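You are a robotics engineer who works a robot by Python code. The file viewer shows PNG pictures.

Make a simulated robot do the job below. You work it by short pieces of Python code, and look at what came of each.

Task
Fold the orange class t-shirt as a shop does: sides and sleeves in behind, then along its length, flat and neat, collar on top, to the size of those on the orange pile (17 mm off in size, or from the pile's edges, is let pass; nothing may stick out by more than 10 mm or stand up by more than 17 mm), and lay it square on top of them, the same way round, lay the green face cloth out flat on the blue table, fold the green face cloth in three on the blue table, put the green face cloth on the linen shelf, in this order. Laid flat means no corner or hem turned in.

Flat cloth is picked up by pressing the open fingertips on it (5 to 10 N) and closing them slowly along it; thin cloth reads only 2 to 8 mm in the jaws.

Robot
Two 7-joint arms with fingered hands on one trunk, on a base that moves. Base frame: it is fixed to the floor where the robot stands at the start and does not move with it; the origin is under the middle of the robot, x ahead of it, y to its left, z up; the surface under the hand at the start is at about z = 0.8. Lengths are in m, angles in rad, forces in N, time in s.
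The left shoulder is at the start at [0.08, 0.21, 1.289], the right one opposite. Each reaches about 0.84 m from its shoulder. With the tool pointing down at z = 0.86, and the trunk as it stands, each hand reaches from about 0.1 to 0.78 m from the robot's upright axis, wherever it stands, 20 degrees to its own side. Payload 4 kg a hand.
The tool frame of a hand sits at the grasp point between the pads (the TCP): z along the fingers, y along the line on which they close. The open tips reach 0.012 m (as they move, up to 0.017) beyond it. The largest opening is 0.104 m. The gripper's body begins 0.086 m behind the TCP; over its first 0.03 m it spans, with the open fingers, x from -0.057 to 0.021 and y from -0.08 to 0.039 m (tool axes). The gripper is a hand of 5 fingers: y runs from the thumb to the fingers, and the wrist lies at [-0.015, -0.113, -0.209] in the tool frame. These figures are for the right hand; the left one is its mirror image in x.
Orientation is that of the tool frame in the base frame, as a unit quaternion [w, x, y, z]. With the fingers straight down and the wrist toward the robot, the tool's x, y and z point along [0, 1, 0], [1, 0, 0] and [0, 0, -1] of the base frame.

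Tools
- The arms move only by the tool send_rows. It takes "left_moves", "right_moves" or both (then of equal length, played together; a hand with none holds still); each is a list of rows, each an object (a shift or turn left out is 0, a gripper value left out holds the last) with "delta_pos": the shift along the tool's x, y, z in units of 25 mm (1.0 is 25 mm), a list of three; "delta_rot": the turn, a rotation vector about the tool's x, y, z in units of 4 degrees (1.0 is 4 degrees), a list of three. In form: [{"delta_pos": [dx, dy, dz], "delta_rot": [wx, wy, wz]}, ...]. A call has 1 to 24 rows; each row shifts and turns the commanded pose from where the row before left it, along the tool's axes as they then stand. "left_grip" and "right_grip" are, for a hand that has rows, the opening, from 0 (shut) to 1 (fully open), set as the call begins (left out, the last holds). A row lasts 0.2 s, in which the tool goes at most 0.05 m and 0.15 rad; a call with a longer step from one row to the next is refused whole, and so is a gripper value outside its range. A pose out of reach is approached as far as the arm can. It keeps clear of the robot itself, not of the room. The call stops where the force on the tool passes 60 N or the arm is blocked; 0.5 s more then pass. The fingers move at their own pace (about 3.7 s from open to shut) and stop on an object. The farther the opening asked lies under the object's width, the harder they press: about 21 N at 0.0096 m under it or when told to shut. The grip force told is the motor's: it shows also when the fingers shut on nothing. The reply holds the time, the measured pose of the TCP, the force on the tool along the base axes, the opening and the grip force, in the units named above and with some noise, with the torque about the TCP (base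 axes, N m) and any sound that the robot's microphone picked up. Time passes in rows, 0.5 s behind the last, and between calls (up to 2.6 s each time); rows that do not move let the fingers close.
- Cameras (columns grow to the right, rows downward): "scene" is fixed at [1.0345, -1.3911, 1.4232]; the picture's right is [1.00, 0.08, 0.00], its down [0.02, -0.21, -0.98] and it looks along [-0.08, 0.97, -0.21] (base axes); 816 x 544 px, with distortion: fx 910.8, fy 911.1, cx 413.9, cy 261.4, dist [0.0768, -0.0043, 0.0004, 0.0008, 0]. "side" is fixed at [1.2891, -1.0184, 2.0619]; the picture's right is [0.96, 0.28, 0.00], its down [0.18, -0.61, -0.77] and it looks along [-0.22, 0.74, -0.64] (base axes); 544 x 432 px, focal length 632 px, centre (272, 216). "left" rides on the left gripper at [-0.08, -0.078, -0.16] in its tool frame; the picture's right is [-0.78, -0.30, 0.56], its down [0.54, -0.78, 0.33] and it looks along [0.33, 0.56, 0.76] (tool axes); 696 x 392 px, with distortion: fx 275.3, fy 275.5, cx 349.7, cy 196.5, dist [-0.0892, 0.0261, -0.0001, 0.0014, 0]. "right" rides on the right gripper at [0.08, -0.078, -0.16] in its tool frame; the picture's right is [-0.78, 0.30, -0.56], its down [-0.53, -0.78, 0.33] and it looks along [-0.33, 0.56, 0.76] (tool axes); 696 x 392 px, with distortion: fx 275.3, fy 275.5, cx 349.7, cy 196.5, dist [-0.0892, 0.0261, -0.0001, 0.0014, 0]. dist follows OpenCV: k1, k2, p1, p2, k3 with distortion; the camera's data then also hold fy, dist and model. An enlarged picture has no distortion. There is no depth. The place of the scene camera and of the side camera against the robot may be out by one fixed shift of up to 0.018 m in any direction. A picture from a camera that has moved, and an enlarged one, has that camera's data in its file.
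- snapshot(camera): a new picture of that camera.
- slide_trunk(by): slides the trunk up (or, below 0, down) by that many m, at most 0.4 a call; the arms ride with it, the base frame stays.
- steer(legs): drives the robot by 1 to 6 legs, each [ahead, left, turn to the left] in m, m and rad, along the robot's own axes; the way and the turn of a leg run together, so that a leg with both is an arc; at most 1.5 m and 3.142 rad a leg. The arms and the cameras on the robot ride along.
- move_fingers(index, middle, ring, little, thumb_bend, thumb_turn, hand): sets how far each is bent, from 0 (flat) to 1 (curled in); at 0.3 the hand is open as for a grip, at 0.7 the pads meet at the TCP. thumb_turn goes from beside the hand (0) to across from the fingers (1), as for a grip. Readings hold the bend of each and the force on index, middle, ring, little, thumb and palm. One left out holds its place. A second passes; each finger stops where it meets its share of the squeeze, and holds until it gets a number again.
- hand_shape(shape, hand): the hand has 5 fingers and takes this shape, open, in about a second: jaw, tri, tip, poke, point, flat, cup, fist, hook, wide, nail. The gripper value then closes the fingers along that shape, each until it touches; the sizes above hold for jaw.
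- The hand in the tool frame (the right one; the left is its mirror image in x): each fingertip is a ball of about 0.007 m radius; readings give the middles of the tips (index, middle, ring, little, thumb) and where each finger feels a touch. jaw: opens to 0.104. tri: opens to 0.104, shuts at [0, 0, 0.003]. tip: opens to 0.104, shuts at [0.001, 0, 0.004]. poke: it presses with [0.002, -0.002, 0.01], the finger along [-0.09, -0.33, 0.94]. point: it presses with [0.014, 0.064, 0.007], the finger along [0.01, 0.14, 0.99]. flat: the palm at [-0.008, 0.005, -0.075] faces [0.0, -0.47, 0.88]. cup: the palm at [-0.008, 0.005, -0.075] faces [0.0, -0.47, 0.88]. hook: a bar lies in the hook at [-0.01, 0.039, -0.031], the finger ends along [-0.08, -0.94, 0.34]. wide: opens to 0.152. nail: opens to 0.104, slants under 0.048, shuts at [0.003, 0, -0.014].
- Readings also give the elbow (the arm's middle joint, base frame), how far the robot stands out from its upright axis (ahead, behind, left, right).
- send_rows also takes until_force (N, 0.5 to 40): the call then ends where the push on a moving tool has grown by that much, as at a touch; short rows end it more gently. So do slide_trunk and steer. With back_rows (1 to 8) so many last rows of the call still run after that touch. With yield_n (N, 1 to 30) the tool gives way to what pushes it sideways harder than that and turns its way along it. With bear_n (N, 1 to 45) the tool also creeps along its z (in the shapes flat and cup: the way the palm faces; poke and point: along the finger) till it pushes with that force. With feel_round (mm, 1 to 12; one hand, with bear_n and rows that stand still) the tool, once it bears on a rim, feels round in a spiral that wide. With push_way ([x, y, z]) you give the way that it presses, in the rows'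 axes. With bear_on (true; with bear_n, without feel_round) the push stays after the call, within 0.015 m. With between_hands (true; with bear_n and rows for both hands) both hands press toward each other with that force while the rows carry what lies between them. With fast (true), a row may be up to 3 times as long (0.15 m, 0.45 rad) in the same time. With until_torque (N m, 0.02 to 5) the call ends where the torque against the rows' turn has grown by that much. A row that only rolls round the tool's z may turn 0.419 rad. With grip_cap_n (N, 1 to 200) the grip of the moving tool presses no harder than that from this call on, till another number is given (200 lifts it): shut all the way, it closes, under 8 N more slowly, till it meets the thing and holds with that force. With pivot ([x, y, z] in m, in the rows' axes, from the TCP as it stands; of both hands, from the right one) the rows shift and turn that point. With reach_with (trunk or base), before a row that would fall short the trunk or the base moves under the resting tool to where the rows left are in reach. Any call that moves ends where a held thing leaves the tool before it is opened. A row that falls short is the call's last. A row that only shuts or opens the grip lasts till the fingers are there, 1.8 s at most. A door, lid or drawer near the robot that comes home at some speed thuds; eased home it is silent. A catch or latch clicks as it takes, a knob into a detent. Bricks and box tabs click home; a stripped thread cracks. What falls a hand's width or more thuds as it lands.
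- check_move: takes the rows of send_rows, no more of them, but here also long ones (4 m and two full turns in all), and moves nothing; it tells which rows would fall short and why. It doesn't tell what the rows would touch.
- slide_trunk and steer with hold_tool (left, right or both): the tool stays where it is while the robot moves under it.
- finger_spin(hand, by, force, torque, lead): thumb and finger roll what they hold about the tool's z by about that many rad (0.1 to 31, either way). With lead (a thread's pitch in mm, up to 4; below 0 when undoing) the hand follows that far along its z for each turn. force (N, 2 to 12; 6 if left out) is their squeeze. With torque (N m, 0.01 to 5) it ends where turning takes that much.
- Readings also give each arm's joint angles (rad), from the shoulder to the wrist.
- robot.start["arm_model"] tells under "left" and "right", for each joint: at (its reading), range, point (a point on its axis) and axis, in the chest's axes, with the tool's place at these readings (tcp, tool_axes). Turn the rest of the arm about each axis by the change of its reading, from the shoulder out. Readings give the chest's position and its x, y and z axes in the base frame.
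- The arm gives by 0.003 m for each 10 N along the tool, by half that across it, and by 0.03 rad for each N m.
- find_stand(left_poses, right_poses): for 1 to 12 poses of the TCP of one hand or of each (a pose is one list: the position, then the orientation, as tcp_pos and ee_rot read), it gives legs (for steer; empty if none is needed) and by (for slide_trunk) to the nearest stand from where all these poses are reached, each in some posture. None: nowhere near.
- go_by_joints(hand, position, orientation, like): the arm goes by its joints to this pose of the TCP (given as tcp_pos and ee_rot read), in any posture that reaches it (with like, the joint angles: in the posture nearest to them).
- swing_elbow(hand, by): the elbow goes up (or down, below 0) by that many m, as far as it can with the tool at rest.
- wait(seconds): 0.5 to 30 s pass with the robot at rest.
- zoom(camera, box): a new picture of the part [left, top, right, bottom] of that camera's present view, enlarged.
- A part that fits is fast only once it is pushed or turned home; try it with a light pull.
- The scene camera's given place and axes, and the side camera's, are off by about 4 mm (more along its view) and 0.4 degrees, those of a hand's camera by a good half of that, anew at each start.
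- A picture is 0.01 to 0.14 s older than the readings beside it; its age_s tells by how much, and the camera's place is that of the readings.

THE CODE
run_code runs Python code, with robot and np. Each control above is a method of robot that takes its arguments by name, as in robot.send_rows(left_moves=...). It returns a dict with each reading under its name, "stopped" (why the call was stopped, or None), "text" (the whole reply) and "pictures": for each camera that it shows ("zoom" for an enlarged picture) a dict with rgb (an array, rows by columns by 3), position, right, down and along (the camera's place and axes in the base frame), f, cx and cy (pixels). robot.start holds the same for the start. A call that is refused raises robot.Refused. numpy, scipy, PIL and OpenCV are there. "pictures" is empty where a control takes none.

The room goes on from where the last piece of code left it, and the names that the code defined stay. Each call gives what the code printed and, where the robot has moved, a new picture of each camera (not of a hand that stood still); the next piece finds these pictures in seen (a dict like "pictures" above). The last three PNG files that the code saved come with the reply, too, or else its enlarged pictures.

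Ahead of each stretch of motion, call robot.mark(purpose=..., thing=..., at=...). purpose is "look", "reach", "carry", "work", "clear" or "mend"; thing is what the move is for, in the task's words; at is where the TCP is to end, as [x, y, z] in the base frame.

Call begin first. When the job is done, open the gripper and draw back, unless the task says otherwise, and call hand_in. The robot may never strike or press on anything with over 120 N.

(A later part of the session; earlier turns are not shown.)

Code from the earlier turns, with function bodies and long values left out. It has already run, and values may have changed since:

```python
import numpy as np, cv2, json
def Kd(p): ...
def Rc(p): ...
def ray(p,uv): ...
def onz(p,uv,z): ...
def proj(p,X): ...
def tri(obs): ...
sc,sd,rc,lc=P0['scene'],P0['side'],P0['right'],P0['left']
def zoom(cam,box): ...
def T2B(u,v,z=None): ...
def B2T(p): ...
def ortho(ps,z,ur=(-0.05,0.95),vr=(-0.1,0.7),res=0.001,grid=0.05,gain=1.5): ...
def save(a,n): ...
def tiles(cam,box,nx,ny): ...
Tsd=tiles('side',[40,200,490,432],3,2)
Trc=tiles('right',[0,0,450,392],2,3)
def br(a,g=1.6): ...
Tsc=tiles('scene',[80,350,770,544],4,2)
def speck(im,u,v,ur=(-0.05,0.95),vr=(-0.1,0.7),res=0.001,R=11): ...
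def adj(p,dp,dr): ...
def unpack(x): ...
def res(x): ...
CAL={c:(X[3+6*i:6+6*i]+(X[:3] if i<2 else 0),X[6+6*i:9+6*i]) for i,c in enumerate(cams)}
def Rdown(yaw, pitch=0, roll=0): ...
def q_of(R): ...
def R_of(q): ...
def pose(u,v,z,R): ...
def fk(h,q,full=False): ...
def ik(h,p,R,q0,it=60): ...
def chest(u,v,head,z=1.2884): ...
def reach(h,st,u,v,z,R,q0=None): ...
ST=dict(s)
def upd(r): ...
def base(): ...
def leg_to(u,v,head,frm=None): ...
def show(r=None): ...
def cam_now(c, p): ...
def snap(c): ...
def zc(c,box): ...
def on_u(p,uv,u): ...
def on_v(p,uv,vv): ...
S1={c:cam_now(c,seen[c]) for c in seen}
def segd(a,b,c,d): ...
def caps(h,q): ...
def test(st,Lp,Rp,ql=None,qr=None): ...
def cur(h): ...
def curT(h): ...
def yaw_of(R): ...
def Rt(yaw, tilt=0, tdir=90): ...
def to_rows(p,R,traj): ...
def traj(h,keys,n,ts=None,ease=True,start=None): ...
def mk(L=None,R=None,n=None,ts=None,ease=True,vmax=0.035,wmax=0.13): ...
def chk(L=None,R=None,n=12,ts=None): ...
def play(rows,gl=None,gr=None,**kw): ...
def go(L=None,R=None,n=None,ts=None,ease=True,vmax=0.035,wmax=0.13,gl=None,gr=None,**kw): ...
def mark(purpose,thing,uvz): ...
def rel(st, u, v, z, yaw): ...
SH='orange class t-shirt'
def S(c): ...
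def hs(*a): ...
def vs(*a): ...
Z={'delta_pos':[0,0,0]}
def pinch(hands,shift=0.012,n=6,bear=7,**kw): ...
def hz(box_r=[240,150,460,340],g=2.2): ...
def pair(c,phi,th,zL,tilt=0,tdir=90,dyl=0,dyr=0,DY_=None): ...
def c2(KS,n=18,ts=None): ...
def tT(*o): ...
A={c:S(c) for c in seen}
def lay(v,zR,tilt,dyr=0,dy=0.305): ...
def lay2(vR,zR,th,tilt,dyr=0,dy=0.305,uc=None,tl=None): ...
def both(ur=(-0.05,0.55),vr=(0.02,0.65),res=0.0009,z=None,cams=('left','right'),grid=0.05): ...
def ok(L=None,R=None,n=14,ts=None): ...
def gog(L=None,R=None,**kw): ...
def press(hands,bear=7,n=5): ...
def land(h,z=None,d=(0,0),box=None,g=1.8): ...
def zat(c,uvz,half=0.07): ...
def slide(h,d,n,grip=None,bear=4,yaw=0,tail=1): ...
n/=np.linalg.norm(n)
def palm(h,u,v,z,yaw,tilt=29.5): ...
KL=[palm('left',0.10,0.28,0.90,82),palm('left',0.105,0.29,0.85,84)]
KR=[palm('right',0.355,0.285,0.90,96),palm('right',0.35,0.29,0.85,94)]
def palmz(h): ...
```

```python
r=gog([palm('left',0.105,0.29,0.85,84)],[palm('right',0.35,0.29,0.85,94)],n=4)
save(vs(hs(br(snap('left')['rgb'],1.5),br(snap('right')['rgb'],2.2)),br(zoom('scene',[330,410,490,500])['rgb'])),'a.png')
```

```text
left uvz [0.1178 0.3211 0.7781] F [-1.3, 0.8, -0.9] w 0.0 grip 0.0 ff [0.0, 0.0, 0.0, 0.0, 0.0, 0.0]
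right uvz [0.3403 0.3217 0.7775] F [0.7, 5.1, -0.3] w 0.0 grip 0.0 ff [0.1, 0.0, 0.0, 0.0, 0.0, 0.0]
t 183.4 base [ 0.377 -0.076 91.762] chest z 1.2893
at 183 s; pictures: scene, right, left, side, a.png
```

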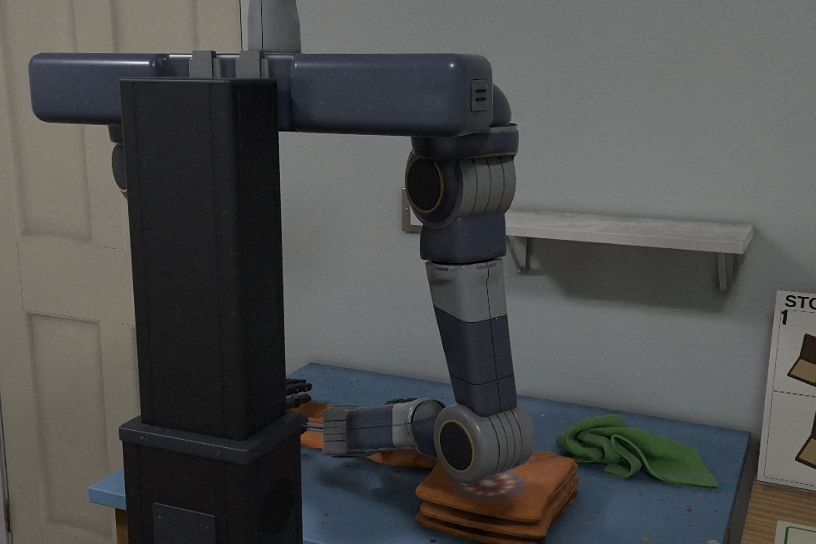

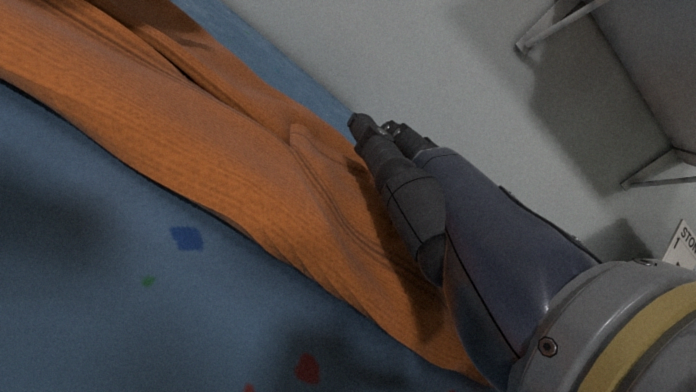

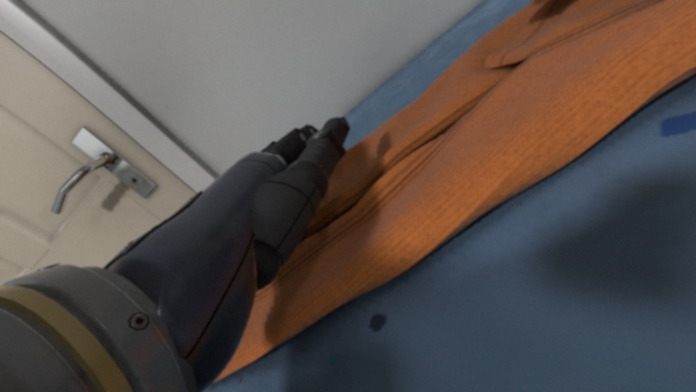

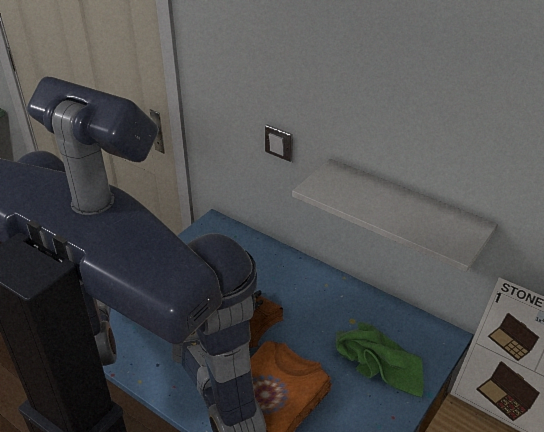

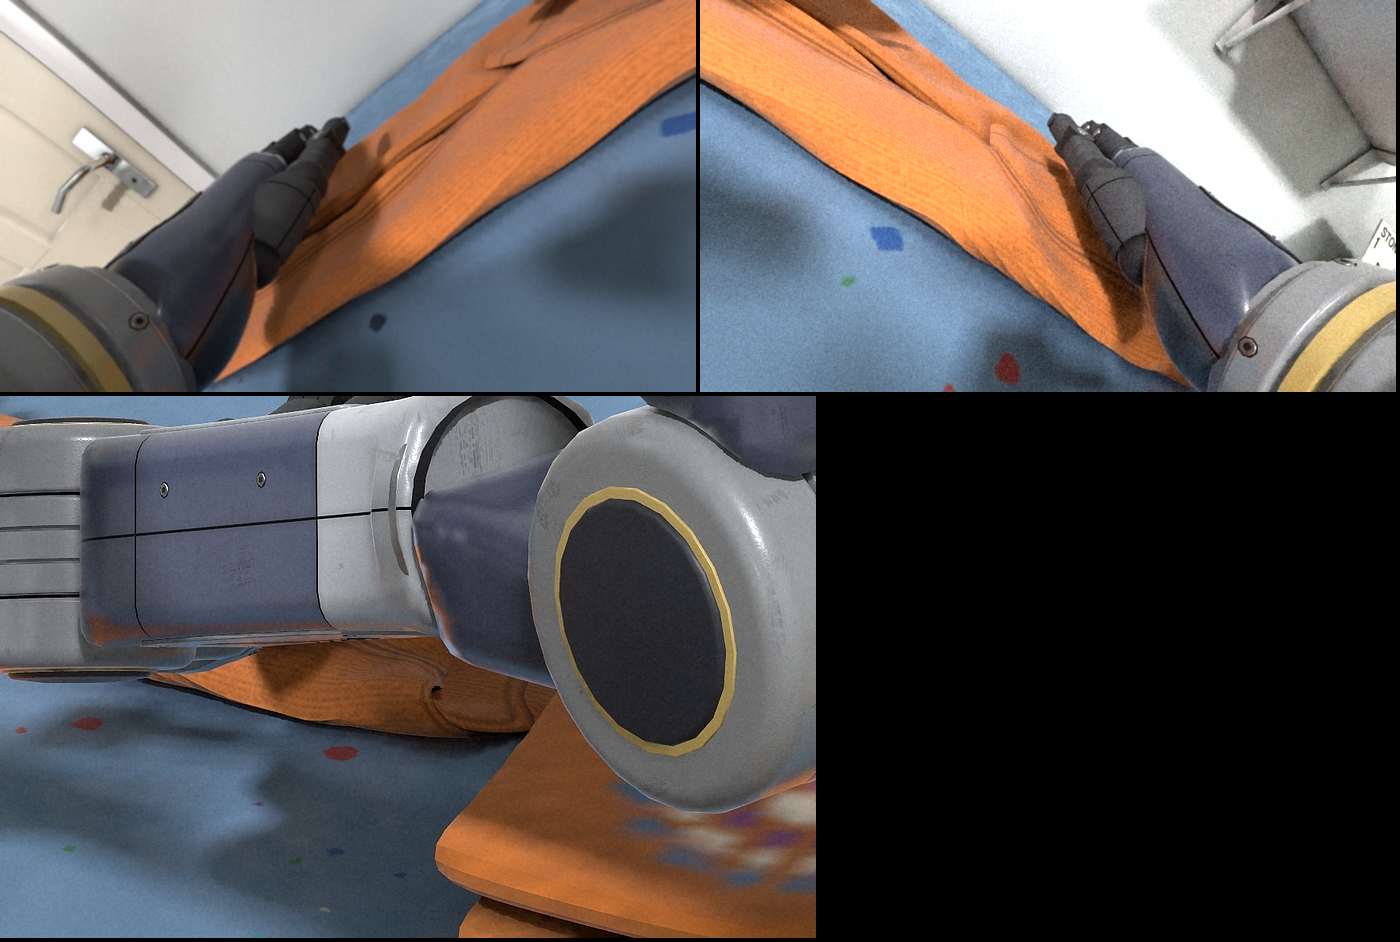

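```python
mark('reach',SH,(0.24,0.30,0.92))
r=gog([(0.03,0.33,0.92,Rt(50,8,50))],[(0.26,0.30,0.92,Rt(92,4))])
upd(robot.hand_shape(shape='jaw',hand='right')); upd(robot.hand_shape(shape='jaw',hand='left'))
save(both(ur=(-0.02,0.5),vr=(0.2,0.48),res=0.00075,z=0.81),'a.png')
```

```text
left uvz [0.0287 0.3292 0.9199] F [-3.5, -1.1, -0.8] w 0.0 grip 0.1 ff [0.0, 0.0, 0.1, 0.0, 0.0, 0.0]
right uvz [0.2585 0.2995 0.9194] F [1.0, 3.8, 0.2] w 0.0 grip 0.0 ff [0.0, 0.1, 0.1, 0.0, 0.0, 0.0]
t 185.6 base [ 0.377 -0.076 91.762] chest z 1.2893
at 187 s; pictures: scene, right, left, side, a.png
```

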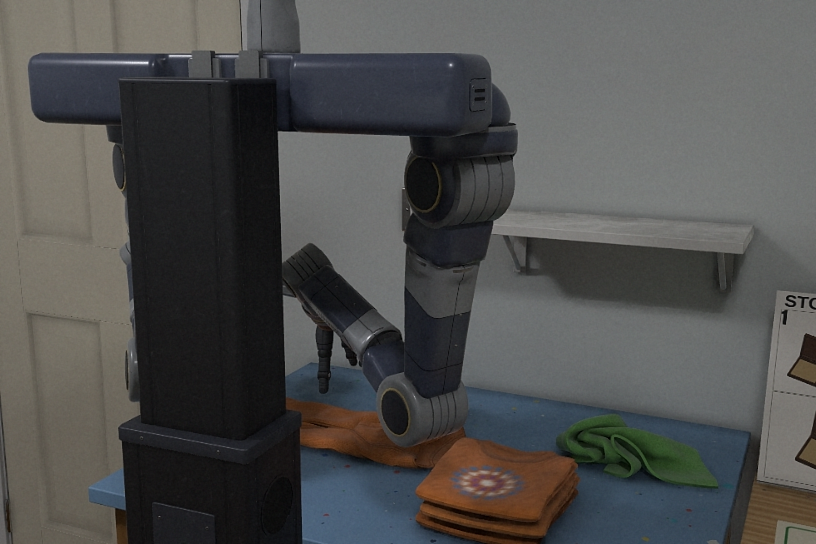

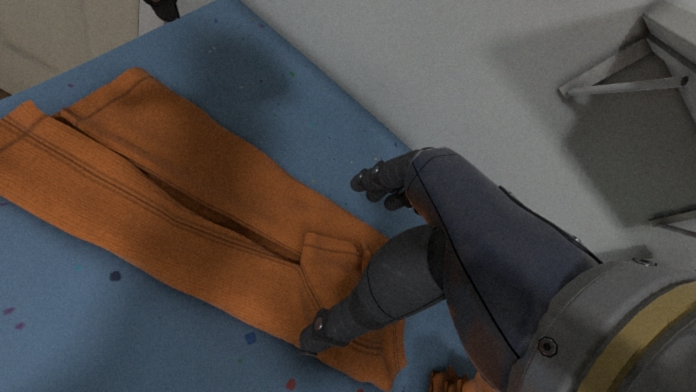

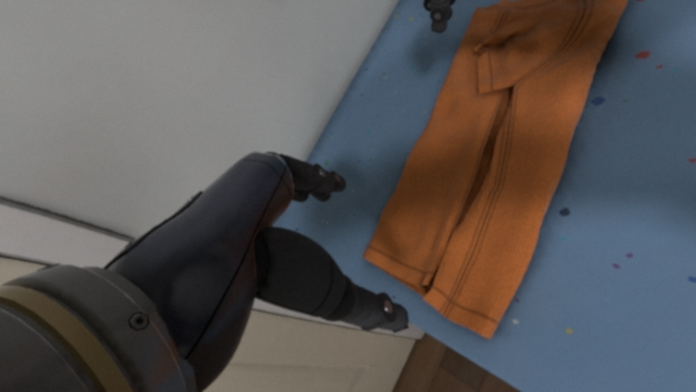

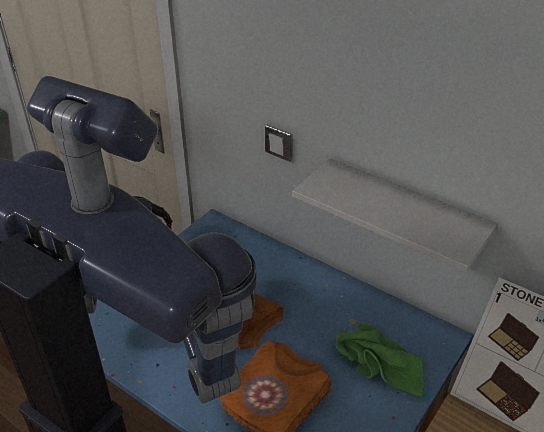

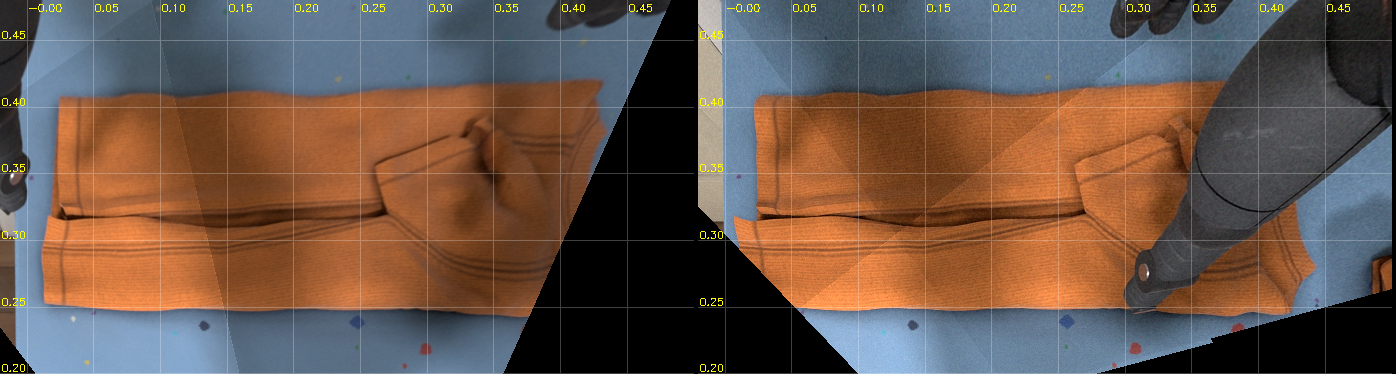

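```python
mark('work',SH,(0.22,0.322,0.817))
r=gog([(0.03,0.36,0.90,Rt(30,4,30))],[(0.22,0.322,0.842,Rdown(90))],n=11,gr=0.35,gl=0.25)
r=go(R=[(0.22,0.322,0.8162)],n=4); show(r)
r=go(R=[(0.22,0.327,0.8162)],n=7,gr=0.72,ease=False); show(r)
save(hs(both(ur=(-0.02,0.5),vr=(0.2,0.48),res=0.00075,z=0.81,cams=('left',)),br(zoom('scene',[290,370,490,500])['rgb'])),'a.png')
```

```text
left uvz [0.0303 0.36   0.9   ] F [-1.9, 0.5, -0.1] w 0.0253 grip 0.1 ff [0.0, 0.0, 0.0, 0.0, 0.0, 0.0]
right uvz [0.2199 0.3219 0.8422] F [1.2, 1.1, -0.3] w 0.0358 grip 0.1 ff [0.0, 0.0, 0.0, 0.0, 0.0, 0.0]
t 190.2 base [ 0.377 -0.076 91.762] chest z 1.2894
left uvz [0.0303 0.36   0.9001] F [-1.9, 0.5, -0.5] w 0.0253 grip 0.1 ff [0.0, 0.0, 0.0, 0.0, 0.1, 0.0]
right uvz [0.2199 0.3226 0.8166] F [0.3, 1.6, 2.7] w 0.0357 grip 0.1 ff [0.1, 0.0, 0.0, 0.1, 0.0, 0.0]
t 191.4 base [ 0.377 -0.076 91.762] chest z 1.2895
left uvz [0.0301 0.36   0.9   ] F [-1.8, 0.6, -0.4] w 0.0253 grip 0.0 ff [0.0, 0.0, 0.1, 0.0, 0.0, 0.0]
right uvz [0.2202 0.3263 0.8157] F [0.4, 0.1, 3.5] w 0.0507 grip 0.7 ff [0.0, 0.1, 0.0, 0.0, 0.1, 0.0]
t 193.7 base [ 0.377 -0.076 91.762] chest z 1.2894
at 194 s; pictures: scene, right, left, side, a.png
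```

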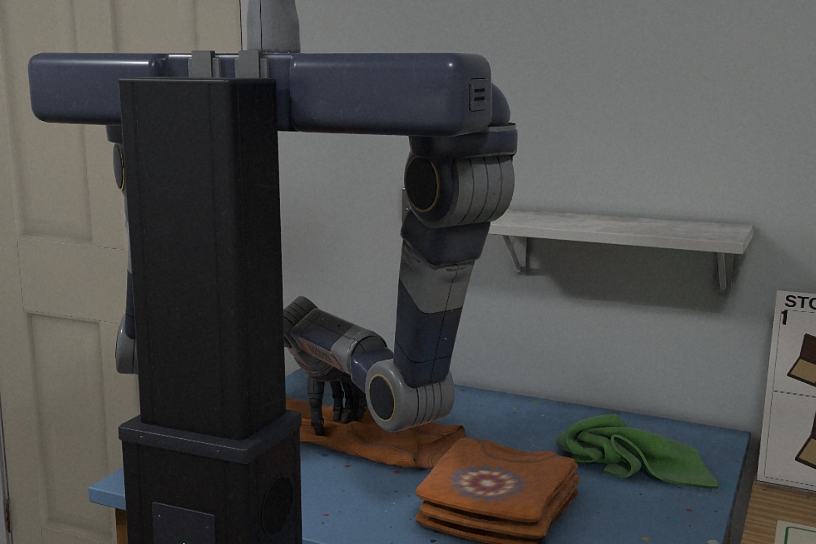

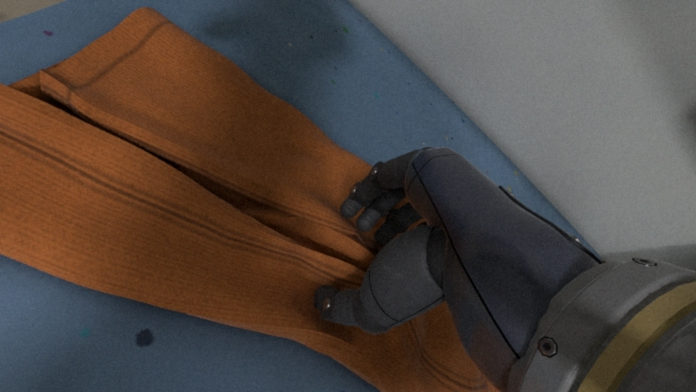

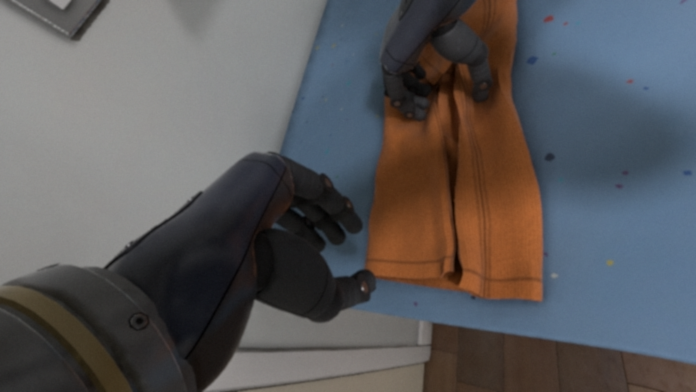

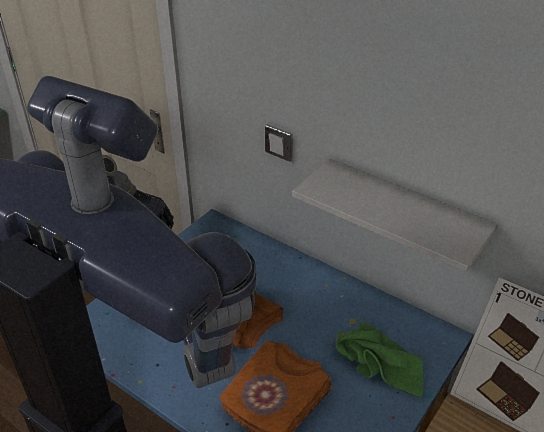

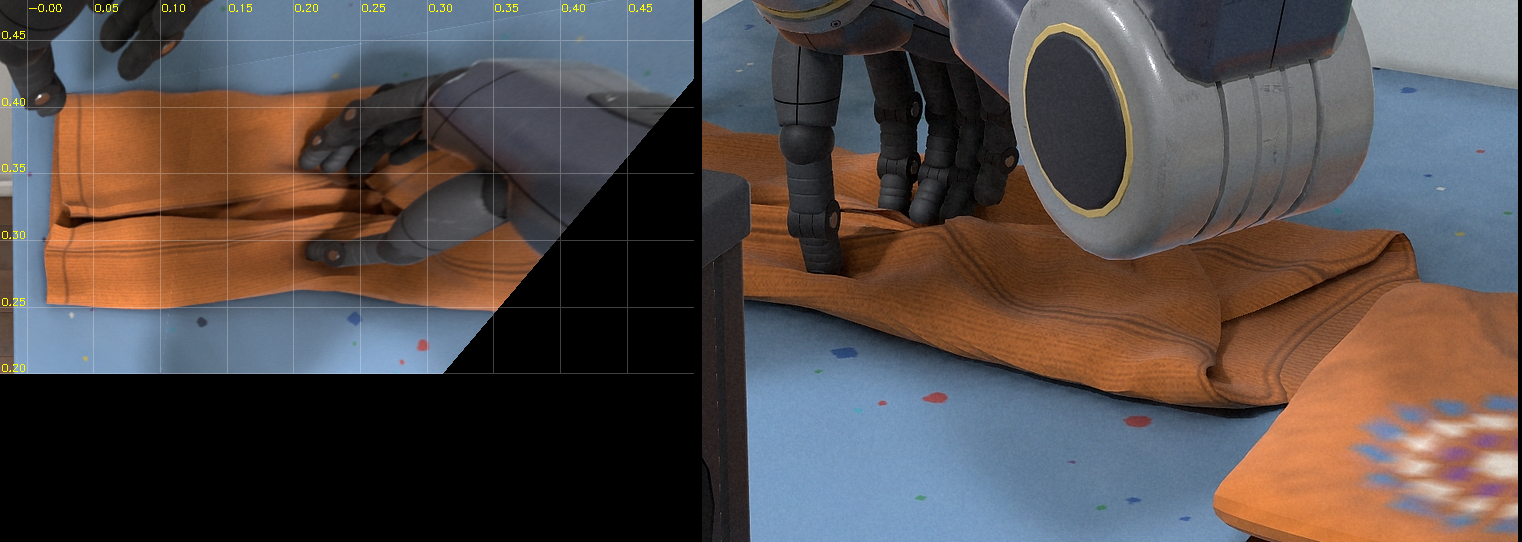

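```python
r=upd(robot.send_rows(right_moves=[{'delta_pos':[0,0,-0.03]}]*2+[Z]*4)); show(r)
a=both(ur=(-0.02,0.5),vr=(0.2,0.48),res=0.00075,z=0.81,cams=('left',))
mark('reach',SH,(0.17,0.26,0.92))
r=gog(R=[(0.219,0.325,0.85),(0.20,0.27,0.92,Rdown(125))],ts=[0.35,1])
save(vs(a,both(ur=(-0.02,0.5),vr=(0.2,0.48),res=0.00075,z=0.81)),'a.png')
```

```text
left uvz [0.0301 0.36   0.9   ] F [-1.8, 0.6, -0.5] w 0.0253 grip 0.0 ff [0.1, 0.0, 0.1, 0.1, 0.0, 0.0]
right uvz [0.2201 0.3264 0.8168] F [0.6, -0.1, 1.7] w 0.0461 grip 0.3 ff [0.1, 0.0, 0.0, 0.0, 0.0, 0.0]
t 195.7 base [ 0.377 -0.076 91.762] chest z 1.2894
left uvz [0.0301 0.36   0.9   ] F [-1.7, 0.6, -0.5] w 0.0253 grip 0.1 ff [0.0, 0.1, 0.0, 0.1, 0.1, 0.0]
right uvz [0.2007 0.2701 0.9202] F [2.0, 2.2, 0.1] w 0.0749 grip 0.0 ff [0.0, 0.0, 0.0, 0.0, 0.1, 0.1]
t 198.2 base [ 0.377 -0.076 91.762] chest z 1.2896
at 198 s; pictures: scene, right, side, a.png
```

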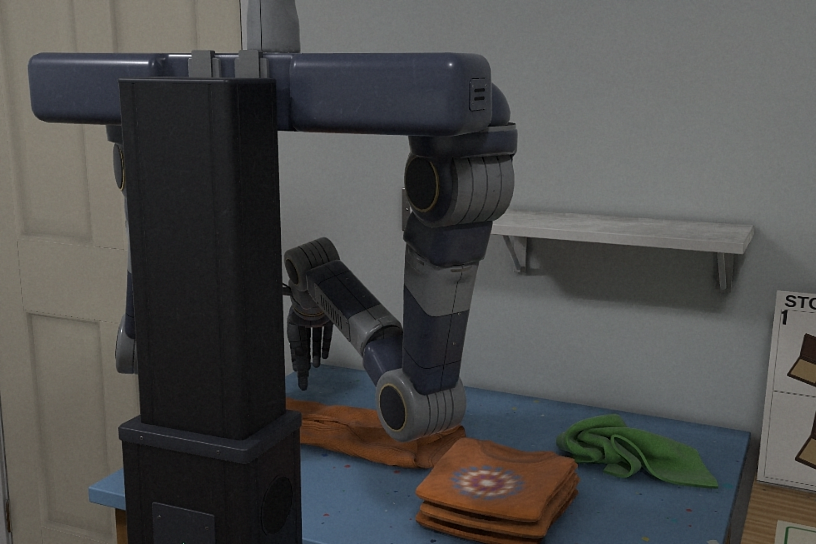

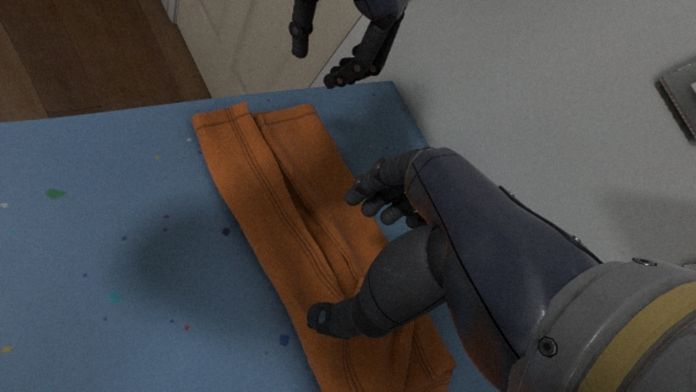

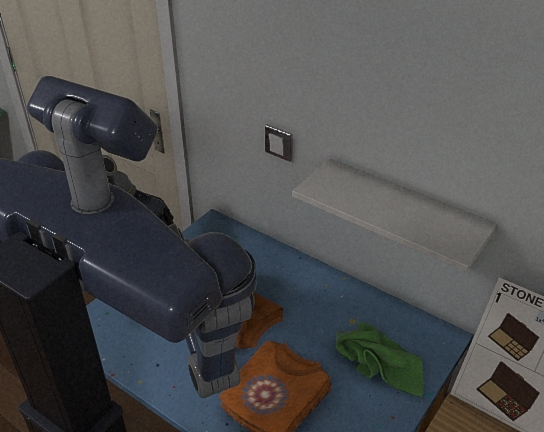

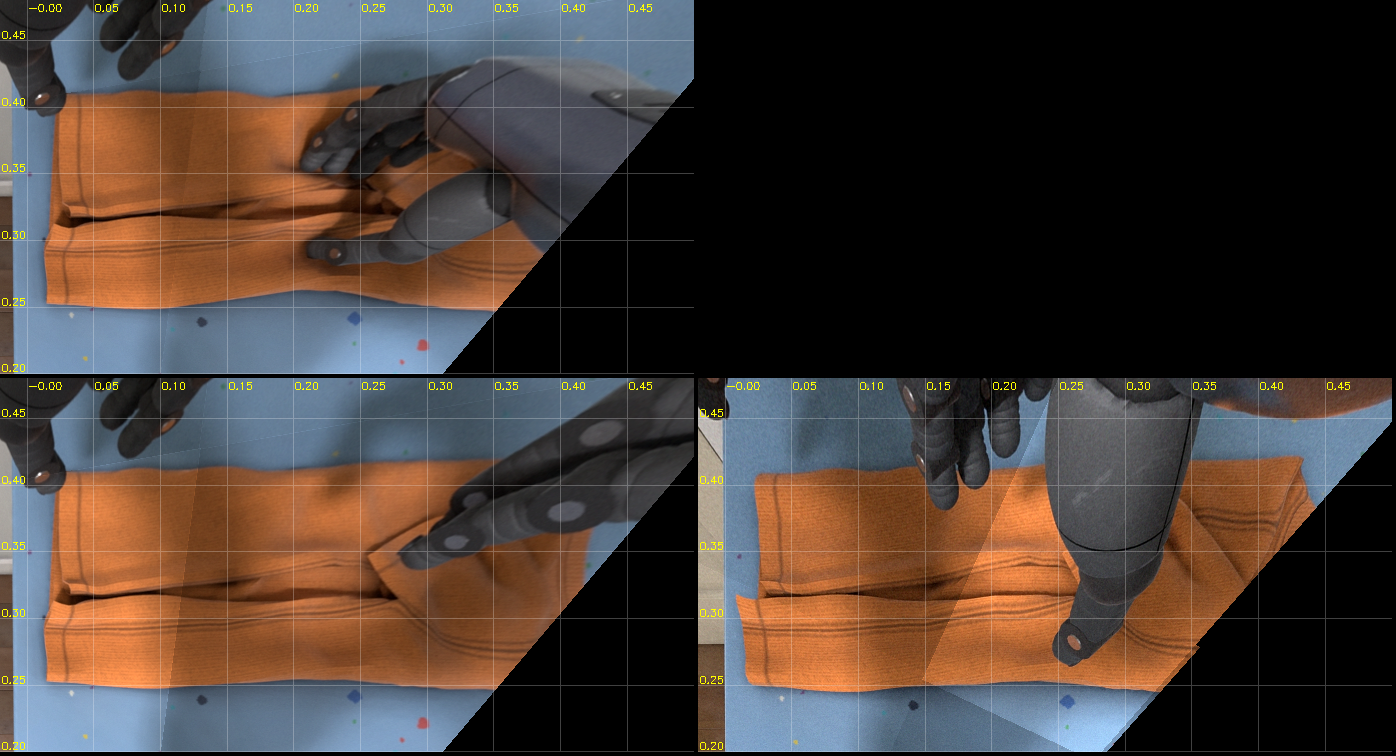

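```python
kw=dict(ur=(0.45,0.71),vr=(0.04,0.33),res=0.0006,grid=0.02)
z=0.85
views=[[adj(p,*CAL['side']) for p in [sd]+Tsd],[adj(p,*CAL['right']) for p in [rc]+Trc],[S1['right']],[adj(p,*CAL['scene']) for p in [sc]+Tsc],[S1['left']],[A['left']]]
ims=[ortho(v,z,gain=1.7,**kw) for v in views]
for v in views: print(B2T(v[0]['position']))
save(vs(hs(*ims[:3]),hs(*ims[3:])),'a.png')
```

```text
[ 1.0912 -0.5168  2.063 ]
[0.0289 0.0743 1.2389]
[0.416  0.1321 1.2392]
[ 0.979  -0.9533  1.4203]
[0.2088 0.0058 1.2356]
[ 0.0591 -0.1141  1.3316]
at 198 s; pictures: a.png
```

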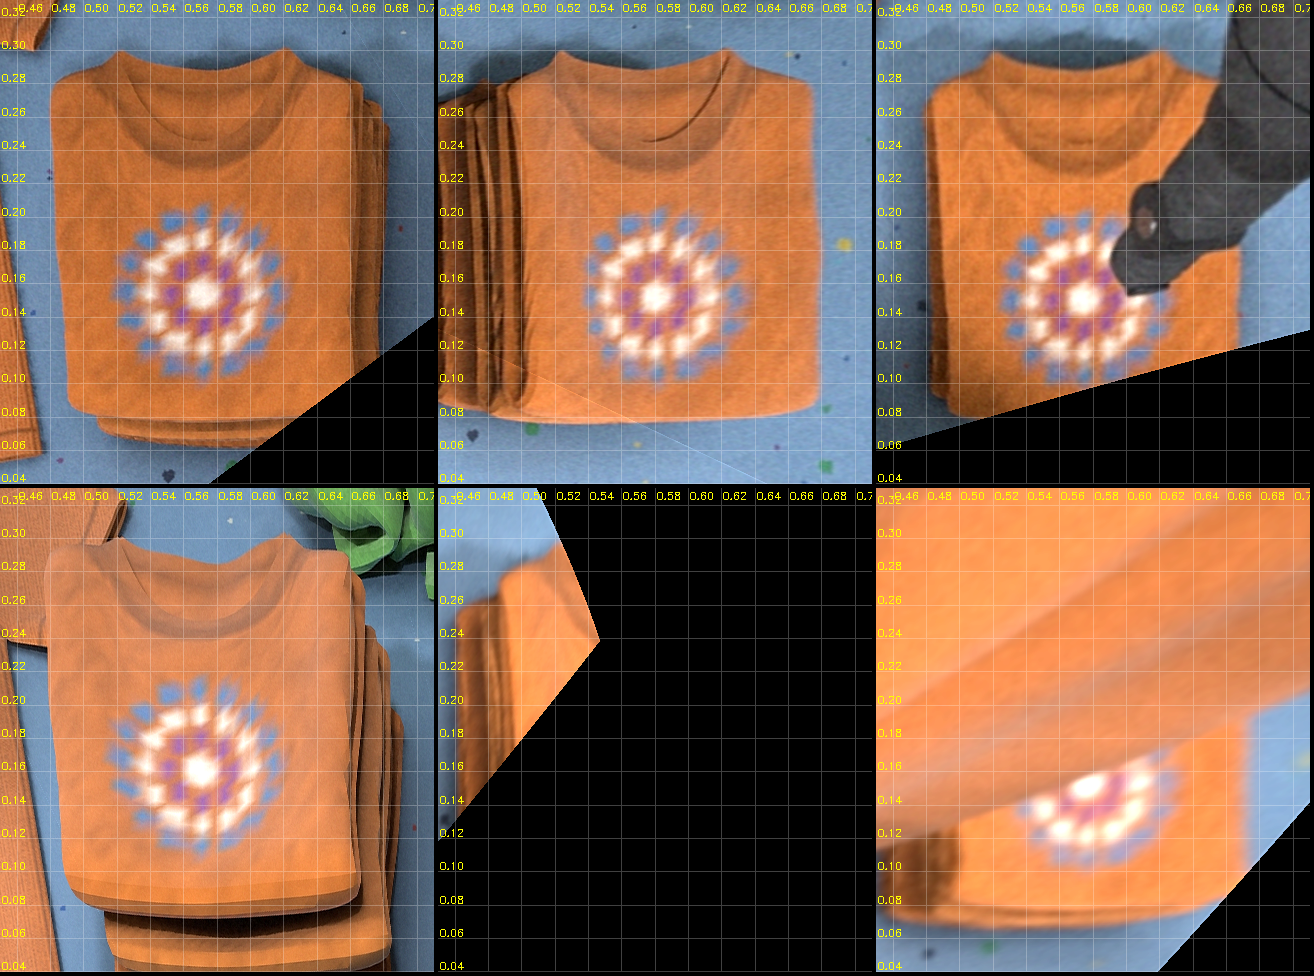

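```python
GL=np.array([0.047,0.395]); GR=np.array([0.037,0.261])
KL=[(0.045,0.39,0.865,Rdown(8)),(*GL,0.836,Rdown(0))]
KR=[(0.07,0.255,0.88,Rdown(168)),(*GR,0.836,Rdown(178))]
ARC=[(0.07,0.86,0),(0.14,0.92,-4),(0.24,0.94,-12),(0.335,0.905,-22),(0.385,0.85,-30)]
def arc(du=0,dz=0):
    return [(u+0.005+du,0.397+0.012*(u-0.05)/0.34,z+dz,Rt(0,t,0)) for u,z,t in ARC],[(u-0.005+du,0.26-0.002*(u-0.05)/0.34,z+dz,Rt(178,t,0)) for u,z,t in ARC]
AL,AR=arc()
print(ok(KL+[(*GL,0.813)]+AL,KR+[(*GR,0.813)]+AR,n=24))
```

```text
True
at 198 s; pictures: scene, side
```

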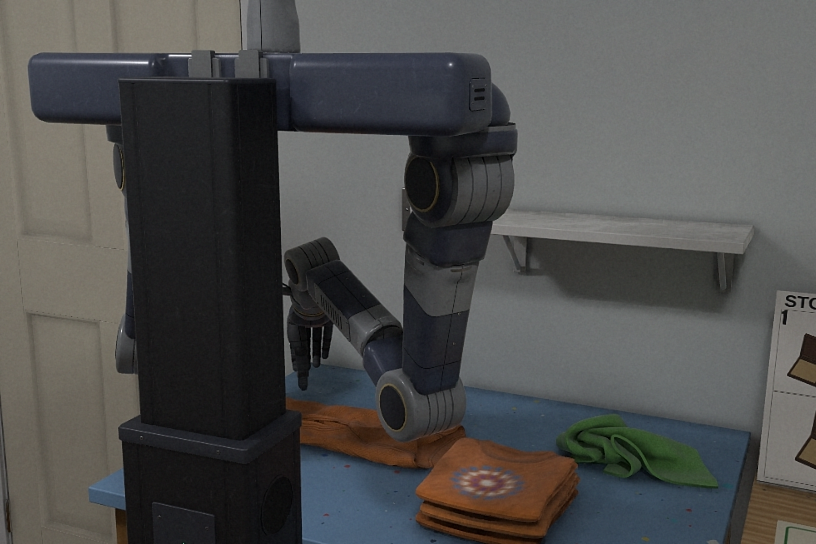

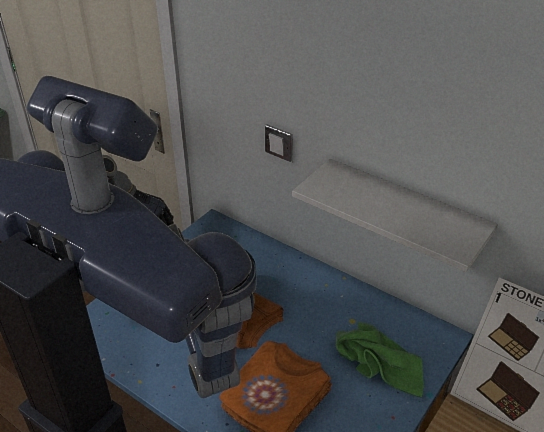

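```python
mark('reach',SH,(*GR,0.815))
r=gog(KL,KR,ts=[0.72,1],gl=0.28,gr=0.28)
save(hs(land('left',z=0.807),land('right',z=0.807,g=2.2)),'a.png')
```

```text
left uvz [0.0472 0.3952 0.8357] F [-0.6, 0.3, 0.0] w 0.0275 grip 0.2 ff [0.0, 0.1, 0.0, 0.0, 0.1, 0.0]
right uvz [0.0366 0.2612 0.8368] F [0.6, 1.6, 0.4] w 0.0309 grip 0.0 ff [0.0, 0.0, 0.0, 0.0, 0.1, 0.0]
t 201.0 base [ 0.377 -0.076 91.762] chest z 1.2896
at 201 s; pictures: scene, right, left, side, a.png
```

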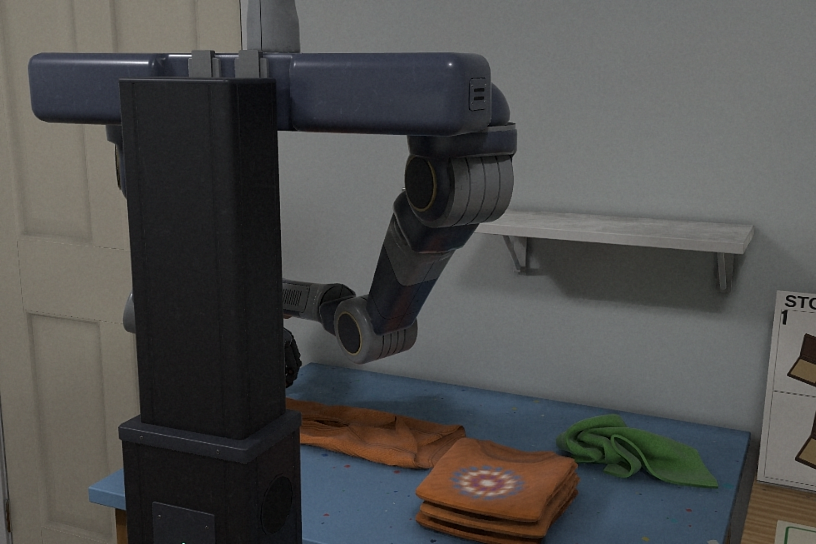

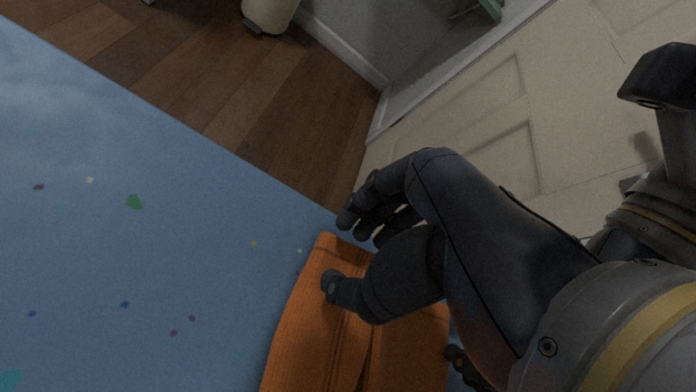

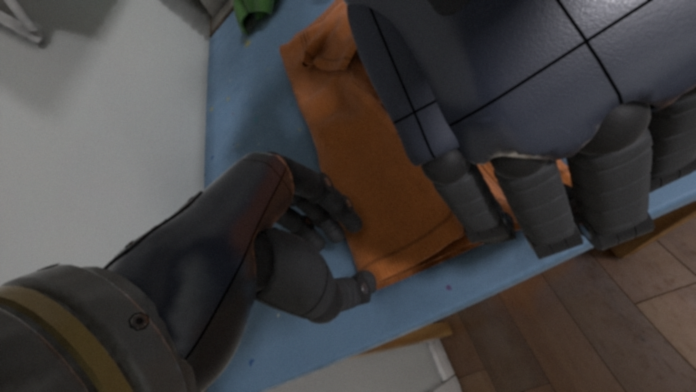

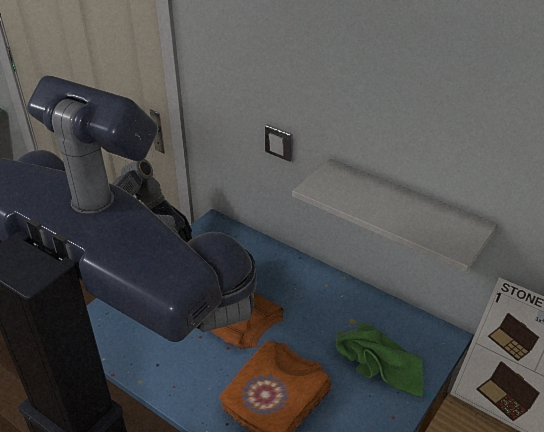

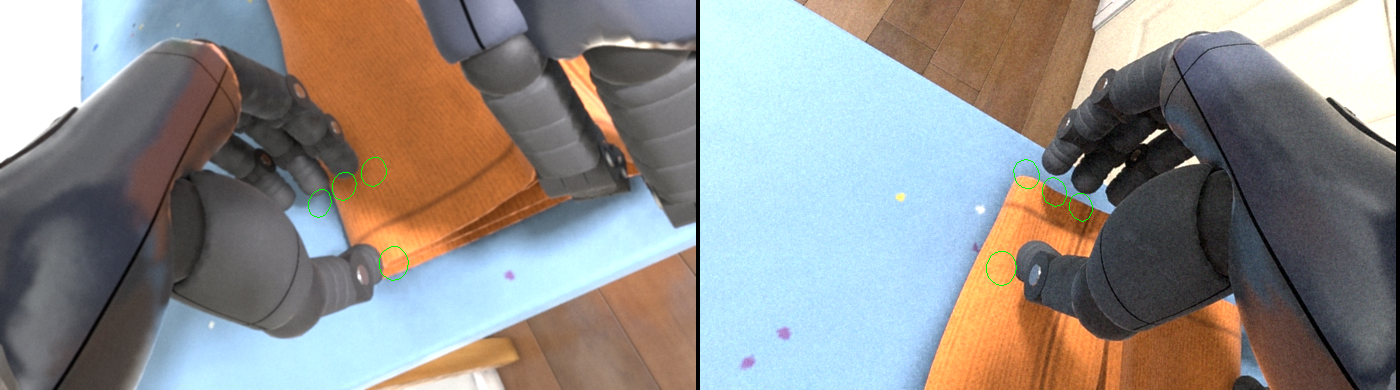

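```python
go([(0.048,0.396,0.819)],[(0.041,0.261,0.819)],n=3); press(['left','right'],7,n=4)
pinch(['left','right'],shift={'left':0.009,'right':-0.009},n=5,bear=7)
l=curT('left'); r_=curT('right')
mark('work',SH,(0.07,0.26,0.86))
r=gog([(l[0]+0.002,l[1],0.828),(l[0]+0.018,0.397,0.862)],[(r_[0]+0.002,r_[1],0.828),(r_[0]+0.018,0.26,0.862)],n=7,ts=[0.35,1])
print(ST['left_fingertips'],ST['right_fingertips'])
save(vs(hs(br(zoom('left',[280,120,600,340])['rgb'],1.8),br(zoom('right',[220,170,520,392])['rgb'],2.2)),br(zoom('scene',[290,370,490,500])['rgb'])),'a.png')
```

```text
left uvz [0.048  0.3956 0.8147] F [-1.1, 1.0, 4.1] w 0.029 grip 0.0 ff [0.0, 0.0, 0.0, 0.1, 0.0, 0.0]
right uvz [0.0406 0.2612 0.8149] F [1.9, 2.3, 5.4] w 0.0302 grip 0.0 ff [0.0, 0.0, 0.1, 0.1, 0.1, 0.1]
t 203.5 base [ 0.377 -0.076 91.762] chest z 1.2897
left uvz [0.056  0.3959 0.8149] F [-3.3, -0.8, 7.1] w 0.0 grip 21.3 ff [0.0, 0.0, 0.1, 0.0, 0.0, 0.0]
right uvz [0.048  0.2613 0.8162] F [2.5, 3.5, 6.8] w 0.0 grip 21.2 ff [0.0, 0.0, 0.1, 0.1, 0.1, 0.0]
t 205.6 base [ 0.377 -0.076 91.762] chest z 1.2897
left uvz [0.0754 0.3969 0.8592] F [-2.3, 0.3, -1.0] w 0.0 grip 21.1 ff [0.1, 0.1, 0.1, 0.1, 0.0, 0.0]
right uvz [0.0683 0.2594 0.8578] F [1.2, 4.8, -1.1] w 0.0 grip 21.2 ff [0.0, 0.0, 0.0, 0.0, 0.1, 0.1]
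t 207.6 base [ 0.377 -0.076 91.762] chest z 1.2896
[[-0.0045, 0.0056, 0.0043], [0.0117, 0.0019, 0.0033], [0.0282, 0.0008, -0.0002], [0.0428, 0.0013, -0.0121], [0.0009, -0.0079, 0.0043]] [[0.0071, 0.0054, 0.0054], [-0.0106, 0.0054, 0.0052], [-0.0276, 0.0013, 0.0009], [-0.0429, 0.0014, -0.0123], [-0.0002, -0.0096, 0.0038]]
at 208 s; pictures: scene, right, left, side, a.png
```

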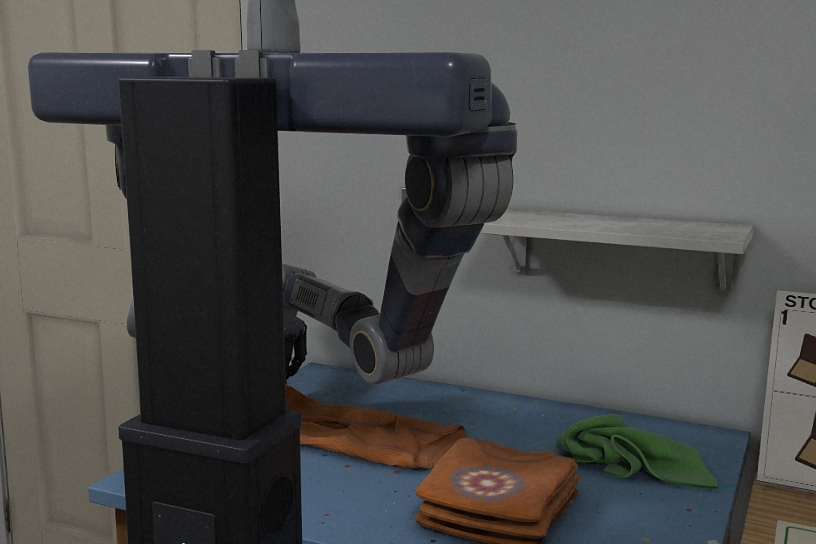

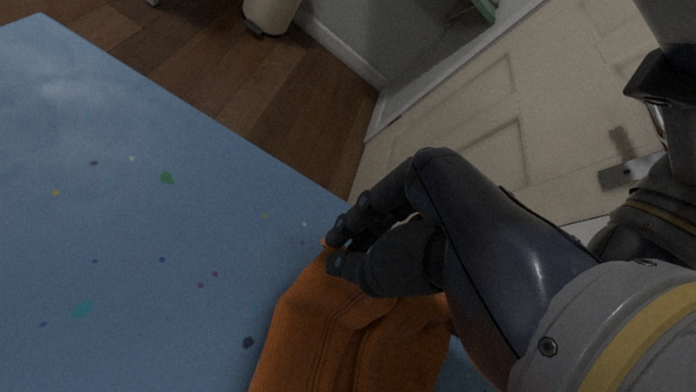

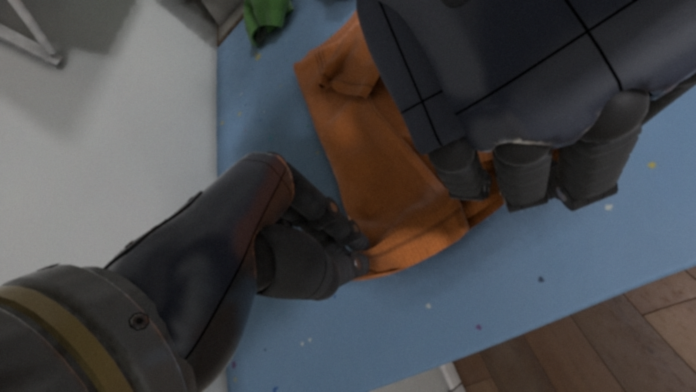

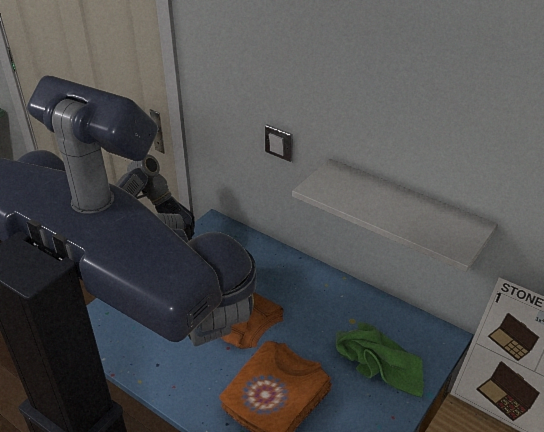

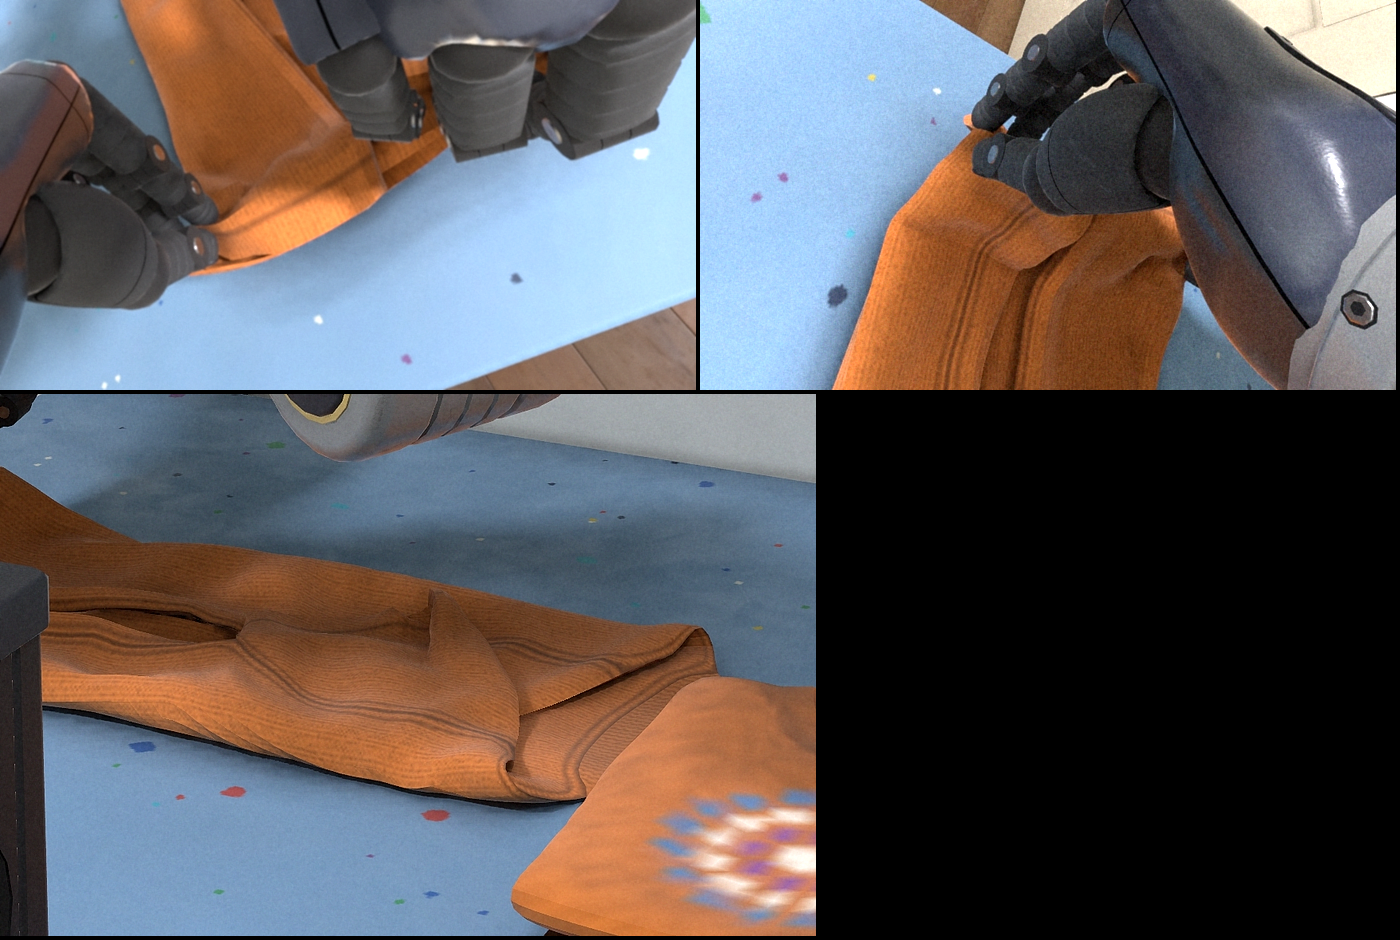

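```python
ARC=[(0.135,0.925,-4),(0.235,0.955,-12),(0.33,0.92,-22),(0.38,0.858,-28)]
AL=[(u+0.004,0.398+0.004*(u-0.05)/0.33,z,Rt(0,t,0)) for u,z,t in ARC]; AR=[(u-0.004,0.259+0.004*(u-0.05)/0.33,z,Rt(178,t,0)) for u,z,t in ARC]
mark('work',SH,AR[-1][:3])
r=gog(AL,AR,n=24)
save(vs(both(ur=(0.15,0.52),vr=(0.18,0.48),res=0.00055,z=0.815),both(ur=(0.15,0.52),vr=(0.18,0.48),res=0.00055,z=0.81,cams=('side','scene'))),'a.png')
save(br(zoom('scene',[290,350,490,480])['rgb']),'b.png')
```

```text
left uvz [0.3846 0.4007 0.8561] F [-1.0, 0.9, -0.5] w 0.0 grip 21.0 ff [0.0, 0.0, 0.0, 0.0, 0.0, 0.0]
right uvz [0.3768 0.2621 0.8573] F [-0.3, 2.8, -1.5] w 0.0 grip 21.3 ff [0.0, 0.0, 0.0, 0.0, 0.0, 0.1]
t 213.0 base [ 0.377 -0.076 91.762] chest z 1.2896
at 216 s; pictures: scene, right, left, side, a.png, b.png
```

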